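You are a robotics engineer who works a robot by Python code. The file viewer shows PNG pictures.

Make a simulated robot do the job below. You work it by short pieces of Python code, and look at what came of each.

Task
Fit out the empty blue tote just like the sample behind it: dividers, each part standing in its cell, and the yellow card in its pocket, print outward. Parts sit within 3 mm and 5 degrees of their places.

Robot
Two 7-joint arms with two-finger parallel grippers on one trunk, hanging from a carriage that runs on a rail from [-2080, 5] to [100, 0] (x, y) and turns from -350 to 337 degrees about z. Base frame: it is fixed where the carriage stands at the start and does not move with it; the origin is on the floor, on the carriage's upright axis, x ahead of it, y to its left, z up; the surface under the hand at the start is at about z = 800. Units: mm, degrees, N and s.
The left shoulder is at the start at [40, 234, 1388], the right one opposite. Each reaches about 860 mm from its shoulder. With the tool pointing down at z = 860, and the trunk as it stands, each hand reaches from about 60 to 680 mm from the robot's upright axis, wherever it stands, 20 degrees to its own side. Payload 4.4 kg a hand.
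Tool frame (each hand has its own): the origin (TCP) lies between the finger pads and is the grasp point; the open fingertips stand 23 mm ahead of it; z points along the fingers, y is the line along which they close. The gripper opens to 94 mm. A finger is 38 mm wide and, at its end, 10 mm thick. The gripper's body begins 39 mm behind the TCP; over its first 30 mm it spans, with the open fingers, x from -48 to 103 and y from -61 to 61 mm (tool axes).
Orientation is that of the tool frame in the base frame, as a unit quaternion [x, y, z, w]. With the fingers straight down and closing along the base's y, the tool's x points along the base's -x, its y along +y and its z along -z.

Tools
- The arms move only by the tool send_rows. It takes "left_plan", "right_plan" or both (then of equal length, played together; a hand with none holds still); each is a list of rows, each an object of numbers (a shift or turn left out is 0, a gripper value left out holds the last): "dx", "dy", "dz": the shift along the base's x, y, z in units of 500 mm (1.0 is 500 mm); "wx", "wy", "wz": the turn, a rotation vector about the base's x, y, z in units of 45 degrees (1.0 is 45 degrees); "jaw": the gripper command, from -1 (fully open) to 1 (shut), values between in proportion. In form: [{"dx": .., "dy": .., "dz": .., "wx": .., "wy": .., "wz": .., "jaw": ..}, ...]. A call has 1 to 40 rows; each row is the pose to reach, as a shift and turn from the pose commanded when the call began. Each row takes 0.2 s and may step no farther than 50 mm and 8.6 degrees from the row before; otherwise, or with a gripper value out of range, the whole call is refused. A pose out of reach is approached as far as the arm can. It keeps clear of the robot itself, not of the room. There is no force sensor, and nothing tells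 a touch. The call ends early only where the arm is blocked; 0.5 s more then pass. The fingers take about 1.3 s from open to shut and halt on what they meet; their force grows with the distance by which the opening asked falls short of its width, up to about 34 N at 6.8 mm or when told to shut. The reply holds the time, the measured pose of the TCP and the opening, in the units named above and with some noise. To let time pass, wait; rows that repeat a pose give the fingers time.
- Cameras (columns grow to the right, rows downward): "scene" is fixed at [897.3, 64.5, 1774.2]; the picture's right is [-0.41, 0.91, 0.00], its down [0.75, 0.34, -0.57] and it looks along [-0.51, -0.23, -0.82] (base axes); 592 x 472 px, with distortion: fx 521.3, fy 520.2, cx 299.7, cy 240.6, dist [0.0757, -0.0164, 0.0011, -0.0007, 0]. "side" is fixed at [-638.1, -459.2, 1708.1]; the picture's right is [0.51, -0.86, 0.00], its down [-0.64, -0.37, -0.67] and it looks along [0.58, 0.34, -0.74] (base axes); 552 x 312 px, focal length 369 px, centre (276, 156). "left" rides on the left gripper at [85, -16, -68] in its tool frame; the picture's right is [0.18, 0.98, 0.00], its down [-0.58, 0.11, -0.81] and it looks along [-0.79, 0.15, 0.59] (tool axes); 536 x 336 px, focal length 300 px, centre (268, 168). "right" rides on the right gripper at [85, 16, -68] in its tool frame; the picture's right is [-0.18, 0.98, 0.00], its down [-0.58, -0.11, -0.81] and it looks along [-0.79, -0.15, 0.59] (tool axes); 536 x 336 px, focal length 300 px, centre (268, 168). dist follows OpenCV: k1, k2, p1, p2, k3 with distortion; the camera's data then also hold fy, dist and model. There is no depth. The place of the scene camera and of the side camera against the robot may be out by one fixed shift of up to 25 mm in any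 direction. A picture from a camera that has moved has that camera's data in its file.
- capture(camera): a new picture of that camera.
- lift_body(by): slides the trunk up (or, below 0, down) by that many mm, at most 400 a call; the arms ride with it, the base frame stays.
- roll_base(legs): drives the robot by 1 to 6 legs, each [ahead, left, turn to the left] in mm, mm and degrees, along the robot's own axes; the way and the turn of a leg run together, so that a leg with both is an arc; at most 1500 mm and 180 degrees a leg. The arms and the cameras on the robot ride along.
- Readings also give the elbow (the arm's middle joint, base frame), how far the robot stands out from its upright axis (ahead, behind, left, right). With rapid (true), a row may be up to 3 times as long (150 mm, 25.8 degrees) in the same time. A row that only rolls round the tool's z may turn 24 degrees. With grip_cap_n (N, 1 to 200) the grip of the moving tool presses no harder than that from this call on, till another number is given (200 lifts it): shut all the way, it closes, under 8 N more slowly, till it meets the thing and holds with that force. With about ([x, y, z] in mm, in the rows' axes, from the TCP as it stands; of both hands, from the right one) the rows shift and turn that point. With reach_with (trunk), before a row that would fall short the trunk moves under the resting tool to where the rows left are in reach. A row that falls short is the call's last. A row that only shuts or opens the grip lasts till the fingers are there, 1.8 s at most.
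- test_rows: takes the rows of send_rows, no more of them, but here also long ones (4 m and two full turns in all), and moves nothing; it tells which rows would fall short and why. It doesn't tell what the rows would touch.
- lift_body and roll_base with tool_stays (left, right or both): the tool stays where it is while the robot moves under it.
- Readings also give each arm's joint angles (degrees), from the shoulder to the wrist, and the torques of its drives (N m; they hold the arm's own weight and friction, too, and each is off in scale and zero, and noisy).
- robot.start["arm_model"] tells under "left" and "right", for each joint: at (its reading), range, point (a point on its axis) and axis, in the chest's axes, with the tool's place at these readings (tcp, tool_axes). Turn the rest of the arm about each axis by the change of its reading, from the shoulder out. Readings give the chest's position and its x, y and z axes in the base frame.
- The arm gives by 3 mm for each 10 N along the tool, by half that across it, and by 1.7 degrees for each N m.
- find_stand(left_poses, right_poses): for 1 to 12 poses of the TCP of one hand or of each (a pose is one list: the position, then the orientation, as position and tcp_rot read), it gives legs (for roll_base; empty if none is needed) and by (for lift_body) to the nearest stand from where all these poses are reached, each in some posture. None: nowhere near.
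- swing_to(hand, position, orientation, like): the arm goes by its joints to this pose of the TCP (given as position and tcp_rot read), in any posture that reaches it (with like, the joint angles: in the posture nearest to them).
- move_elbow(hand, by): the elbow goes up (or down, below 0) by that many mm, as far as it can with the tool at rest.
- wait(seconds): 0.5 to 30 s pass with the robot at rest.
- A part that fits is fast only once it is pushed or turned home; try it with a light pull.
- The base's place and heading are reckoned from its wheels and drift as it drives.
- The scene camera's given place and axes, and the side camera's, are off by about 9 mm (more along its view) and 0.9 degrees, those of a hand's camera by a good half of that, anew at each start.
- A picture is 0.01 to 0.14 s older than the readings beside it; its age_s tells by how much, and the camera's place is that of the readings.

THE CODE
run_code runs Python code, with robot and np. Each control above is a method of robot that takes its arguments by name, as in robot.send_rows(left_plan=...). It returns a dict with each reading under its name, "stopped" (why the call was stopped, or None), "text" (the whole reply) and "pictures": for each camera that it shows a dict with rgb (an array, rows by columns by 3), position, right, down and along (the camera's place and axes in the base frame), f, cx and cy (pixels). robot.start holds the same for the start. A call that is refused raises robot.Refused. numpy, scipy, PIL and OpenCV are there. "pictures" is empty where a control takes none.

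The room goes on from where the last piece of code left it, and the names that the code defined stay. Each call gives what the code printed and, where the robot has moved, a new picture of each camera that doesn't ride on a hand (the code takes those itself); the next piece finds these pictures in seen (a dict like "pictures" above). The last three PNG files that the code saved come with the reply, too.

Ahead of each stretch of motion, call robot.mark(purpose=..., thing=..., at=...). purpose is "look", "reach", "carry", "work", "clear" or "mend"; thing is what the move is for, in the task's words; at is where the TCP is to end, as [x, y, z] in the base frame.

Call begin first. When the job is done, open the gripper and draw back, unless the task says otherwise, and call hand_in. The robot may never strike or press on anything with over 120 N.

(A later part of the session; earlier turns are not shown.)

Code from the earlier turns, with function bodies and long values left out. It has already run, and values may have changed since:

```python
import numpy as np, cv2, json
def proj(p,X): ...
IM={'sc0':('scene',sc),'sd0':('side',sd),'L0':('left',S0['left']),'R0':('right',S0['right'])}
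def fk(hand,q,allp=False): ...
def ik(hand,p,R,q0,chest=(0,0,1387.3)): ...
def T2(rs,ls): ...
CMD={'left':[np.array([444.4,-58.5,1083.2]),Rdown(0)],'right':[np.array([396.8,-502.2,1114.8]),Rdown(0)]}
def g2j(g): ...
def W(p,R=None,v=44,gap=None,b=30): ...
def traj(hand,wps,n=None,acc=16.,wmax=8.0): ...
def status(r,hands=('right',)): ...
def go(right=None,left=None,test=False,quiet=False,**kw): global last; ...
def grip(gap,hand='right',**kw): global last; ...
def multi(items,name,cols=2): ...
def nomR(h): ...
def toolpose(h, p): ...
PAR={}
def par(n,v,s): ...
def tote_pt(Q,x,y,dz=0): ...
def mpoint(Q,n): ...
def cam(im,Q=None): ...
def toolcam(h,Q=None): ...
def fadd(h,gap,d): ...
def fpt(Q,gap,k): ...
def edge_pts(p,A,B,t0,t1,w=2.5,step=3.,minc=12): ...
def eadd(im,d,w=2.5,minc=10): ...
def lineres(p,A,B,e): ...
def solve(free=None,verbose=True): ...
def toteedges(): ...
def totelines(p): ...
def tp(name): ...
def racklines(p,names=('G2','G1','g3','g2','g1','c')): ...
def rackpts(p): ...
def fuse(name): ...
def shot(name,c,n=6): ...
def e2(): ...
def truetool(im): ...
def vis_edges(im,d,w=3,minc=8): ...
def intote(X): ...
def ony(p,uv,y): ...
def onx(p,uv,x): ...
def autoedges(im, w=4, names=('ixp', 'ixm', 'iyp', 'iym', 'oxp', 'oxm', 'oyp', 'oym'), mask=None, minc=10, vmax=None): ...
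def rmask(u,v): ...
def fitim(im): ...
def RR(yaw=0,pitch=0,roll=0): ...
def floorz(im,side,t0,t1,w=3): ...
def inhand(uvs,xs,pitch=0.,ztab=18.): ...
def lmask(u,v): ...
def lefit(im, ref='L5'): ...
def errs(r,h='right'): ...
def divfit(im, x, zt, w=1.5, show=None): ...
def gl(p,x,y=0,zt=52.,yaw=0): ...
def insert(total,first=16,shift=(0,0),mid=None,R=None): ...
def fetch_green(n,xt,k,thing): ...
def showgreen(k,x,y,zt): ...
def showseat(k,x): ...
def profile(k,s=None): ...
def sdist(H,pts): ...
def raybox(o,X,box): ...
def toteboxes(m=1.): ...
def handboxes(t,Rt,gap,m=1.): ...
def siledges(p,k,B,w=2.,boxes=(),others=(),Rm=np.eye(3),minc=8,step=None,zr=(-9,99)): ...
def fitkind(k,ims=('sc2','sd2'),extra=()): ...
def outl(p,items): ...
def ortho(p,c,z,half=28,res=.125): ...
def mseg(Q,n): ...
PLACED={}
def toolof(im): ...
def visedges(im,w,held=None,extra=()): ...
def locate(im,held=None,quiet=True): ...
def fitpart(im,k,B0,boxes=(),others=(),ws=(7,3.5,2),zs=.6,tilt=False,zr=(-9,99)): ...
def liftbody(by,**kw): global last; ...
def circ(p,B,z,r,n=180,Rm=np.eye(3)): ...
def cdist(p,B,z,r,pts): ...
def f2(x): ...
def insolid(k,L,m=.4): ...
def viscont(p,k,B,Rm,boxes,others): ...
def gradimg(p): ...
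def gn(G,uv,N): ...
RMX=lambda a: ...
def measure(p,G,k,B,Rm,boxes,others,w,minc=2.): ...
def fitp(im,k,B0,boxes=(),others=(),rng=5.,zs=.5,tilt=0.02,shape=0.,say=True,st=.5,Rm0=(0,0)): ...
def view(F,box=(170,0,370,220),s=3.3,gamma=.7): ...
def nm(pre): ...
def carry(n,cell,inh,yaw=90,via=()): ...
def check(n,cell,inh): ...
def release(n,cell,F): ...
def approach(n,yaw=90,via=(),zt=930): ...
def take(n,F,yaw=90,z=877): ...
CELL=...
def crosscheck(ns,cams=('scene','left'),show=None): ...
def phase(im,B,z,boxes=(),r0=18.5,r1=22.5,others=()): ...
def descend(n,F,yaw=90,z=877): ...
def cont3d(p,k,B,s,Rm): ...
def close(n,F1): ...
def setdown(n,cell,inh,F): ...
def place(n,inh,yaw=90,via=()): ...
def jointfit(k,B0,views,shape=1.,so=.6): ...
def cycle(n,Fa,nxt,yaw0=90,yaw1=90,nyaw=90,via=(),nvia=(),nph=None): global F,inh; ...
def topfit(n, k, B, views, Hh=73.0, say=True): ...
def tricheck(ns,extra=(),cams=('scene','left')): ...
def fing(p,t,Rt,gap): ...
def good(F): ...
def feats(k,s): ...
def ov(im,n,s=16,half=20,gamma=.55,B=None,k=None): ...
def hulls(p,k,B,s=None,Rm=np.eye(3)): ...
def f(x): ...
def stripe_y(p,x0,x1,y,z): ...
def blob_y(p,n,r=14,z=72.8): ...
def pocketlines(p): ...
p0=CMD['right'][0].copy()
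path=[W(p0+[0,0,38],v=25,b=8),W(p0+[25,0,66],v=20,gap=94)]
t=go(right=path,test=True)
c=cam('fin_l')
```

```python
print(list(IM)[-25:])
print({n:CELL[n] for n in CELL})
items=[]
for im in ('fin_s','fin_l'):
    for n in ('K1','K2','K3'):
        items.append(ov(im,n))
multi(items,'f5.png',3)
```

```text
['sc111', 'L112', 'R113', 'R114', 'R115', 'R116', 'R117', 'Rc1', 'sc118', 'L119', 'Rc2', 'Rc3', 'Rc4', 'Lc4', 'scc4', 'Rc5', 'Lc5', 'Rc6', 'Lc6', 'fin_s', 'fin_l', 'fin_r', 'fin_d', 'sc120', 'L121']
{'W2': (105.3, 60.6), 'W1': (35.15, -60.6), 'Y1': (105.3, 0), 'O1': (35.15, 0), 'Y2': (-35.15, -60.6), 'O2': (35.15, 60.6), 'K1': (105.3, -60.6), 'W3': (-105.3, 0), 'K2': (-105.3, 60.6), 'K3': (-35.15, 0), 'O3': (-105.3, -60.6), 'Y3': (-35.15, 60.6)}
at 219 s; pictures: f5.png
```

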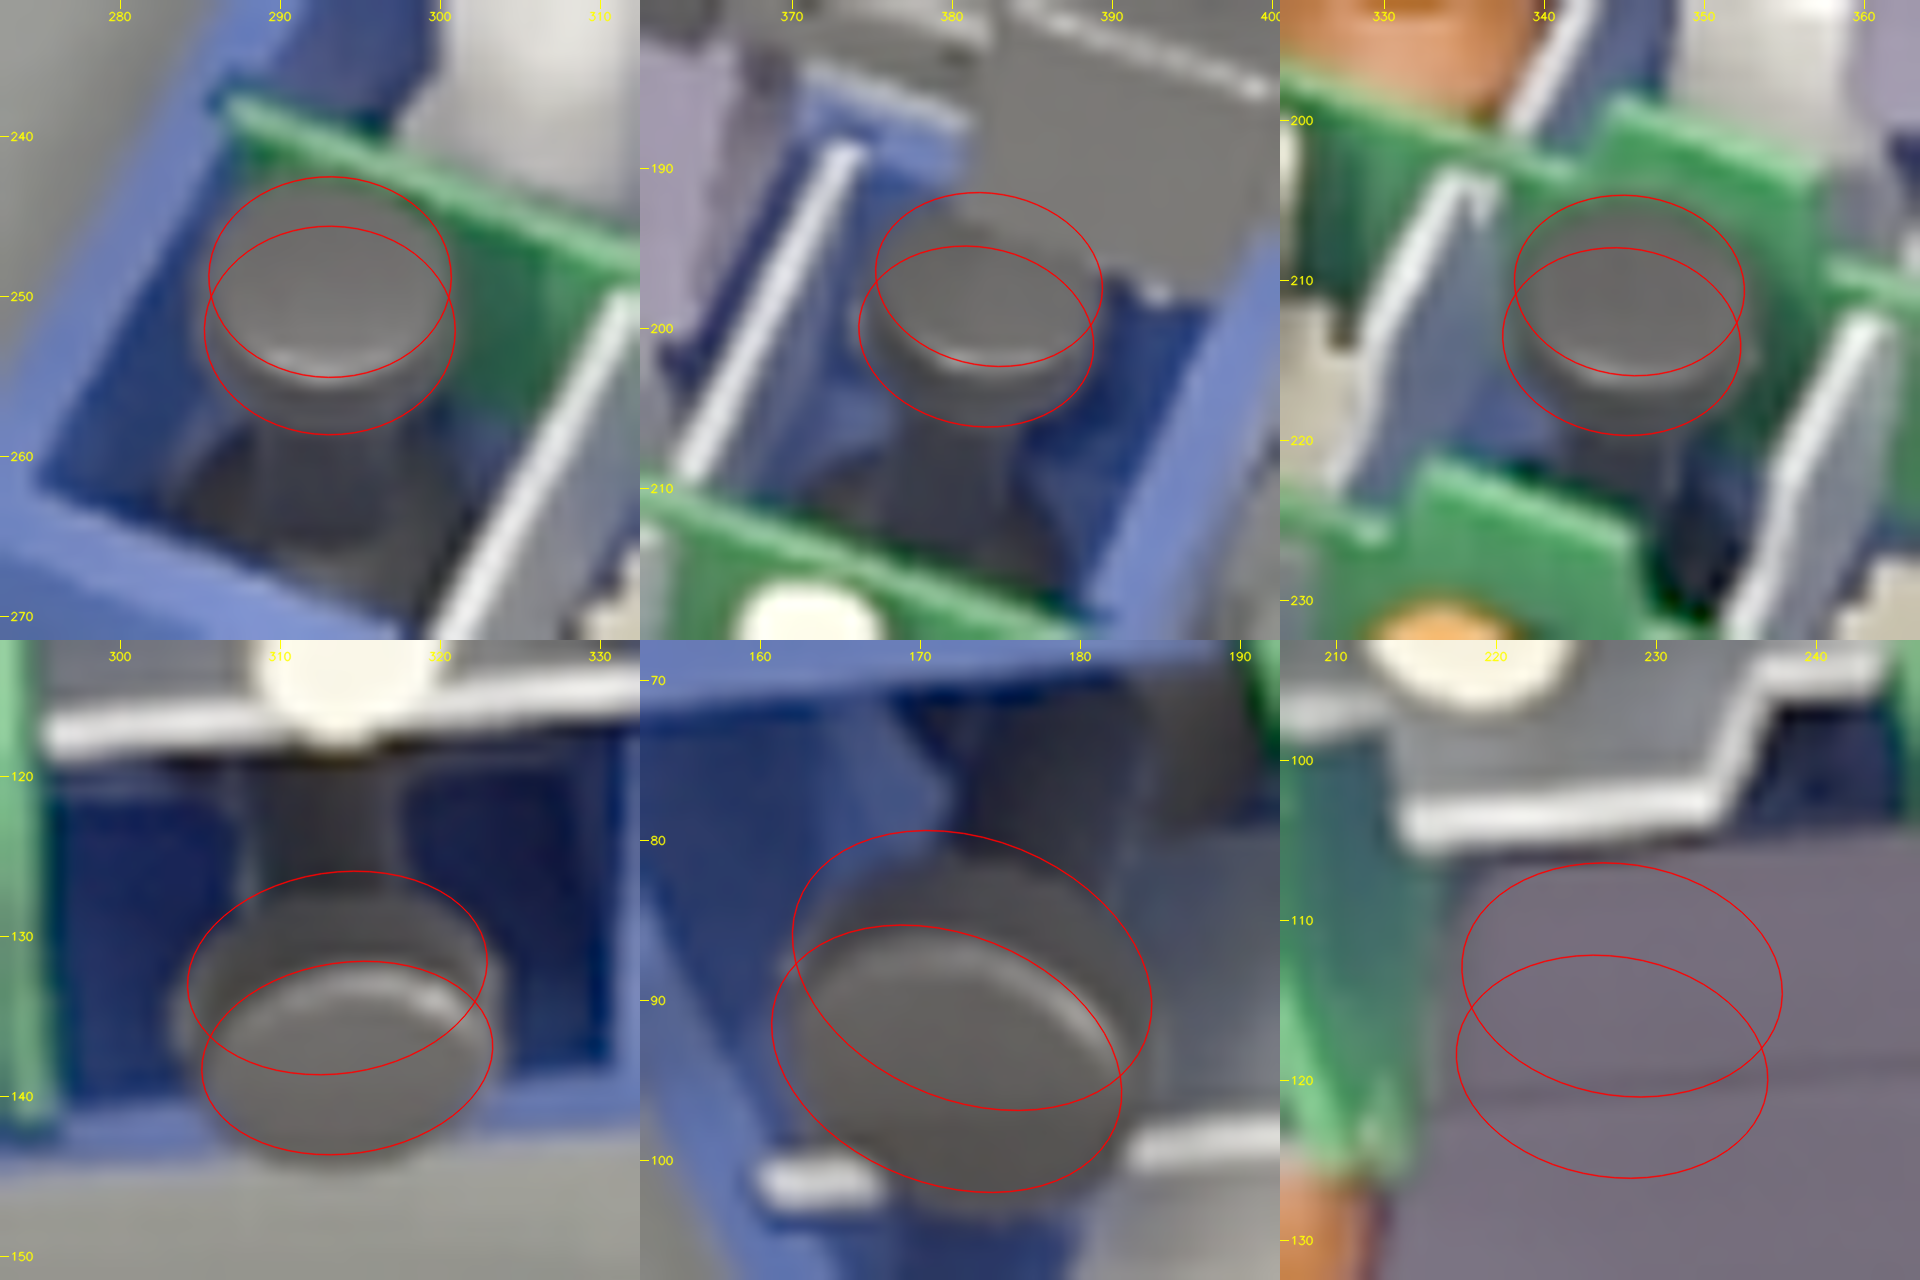

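```python
def gray(n): 
    a=IM[n][1]; a=a['rgb'] if isinstance(a,dict) else a
    return cv2.cvtColor(a.astype(np.uint8),cv2.COLOR_RGB2GRAY).astype(np.float32)
p=cam('fin_s')
for ref in ('sc111','sc118'):
    A=gray(ref);B=gray('fin_s'); print(ref)
    for n in PLACED:
        c=proj(p,tote_pt(PAR,*CELL[n],-50.3)+[0,0,68])[0].round().astype(int)
        a=A[c[1]-9:c[1]+10,c[0]-9:c[0]+10]; b=B[c[1]-9:c[1]+10,c[0]-9:c[0]+10]
        try:
            cc,M=cv2.findTransformECC(a,b,np.eye(2,3,dtype=np.float32),cv2.MOTION_TRANSLATION,(3,50,1e-5),None,1)
            print('  ',n,round(cc,3),M[:,2].round(2))
        except Exception as e: print('  ',n,'fail')
multi([(cam('sc111'),(255,160,425,320),5,{}),(cam('fin_s'),(255,160,425,320),5,{})],'f6.png',2)
```

```text
sc111
   W2 0.997 [-0.05 -0.  ]
   W1 0.997 [0.03 0.01]
   Y1 0.999 [0.01 0.01]
   O1 0.998 [-0.01  0.04]
   Y2 0.996 [-0.01 -0.02]
   O2 0.913 [0.02 0.03]
   K1 0.995 [-0.05  0.11]
   W3 0.748 [-0.06  0.08]
   O3 0.997 [-0.07  0.07]
   K3 0.967 [0.24 0.26]
   K2 0.884 [0.04 0.41]
   Y3 fail
sc118
   W2 0.955 [-0.2   0.11]
   W1 fail
   Y1 0.863 [3.83 5.3 ]
   O1 0.891 [11.79  6.29]
   Y2 fail
   O2 0.919 [-0.48 -0.17]
   K1 0.647 [-0.49 -0.12]
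   W3 0.644 [-0.12  0.28]
   O3 0.203 [ 3.67 -1.75]
   K3 0.536 [-3.92  2.21]
   K2 0.812 [0.32 0.52]
   Y3 0.977 [-0.2  -0.09]
at 219 s; pictures: f6.png
```

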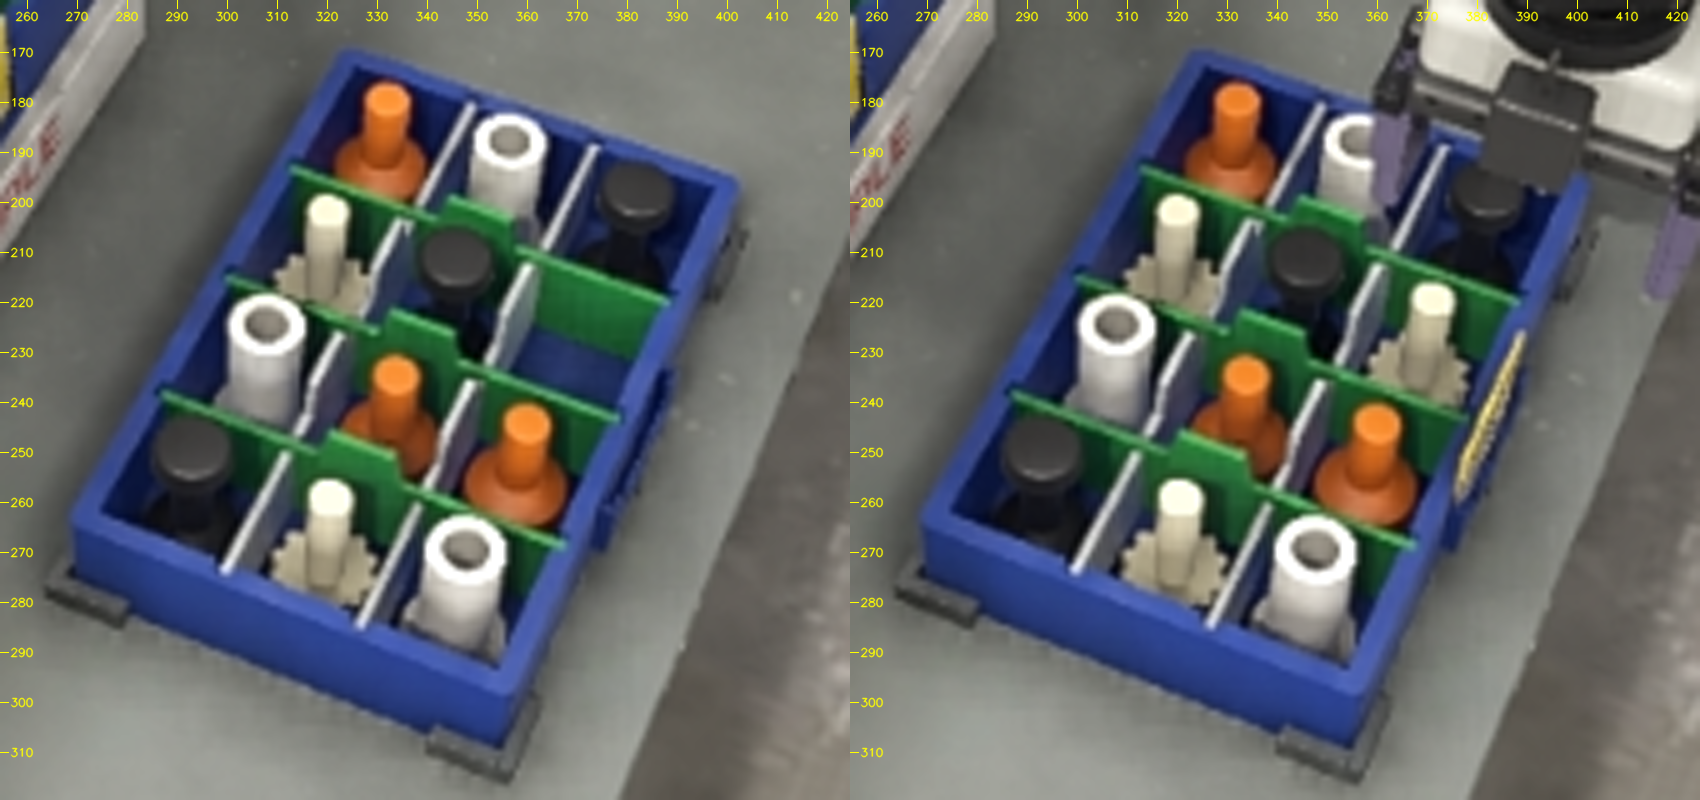

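Request:
hand_in()

```text
Handed in.
```

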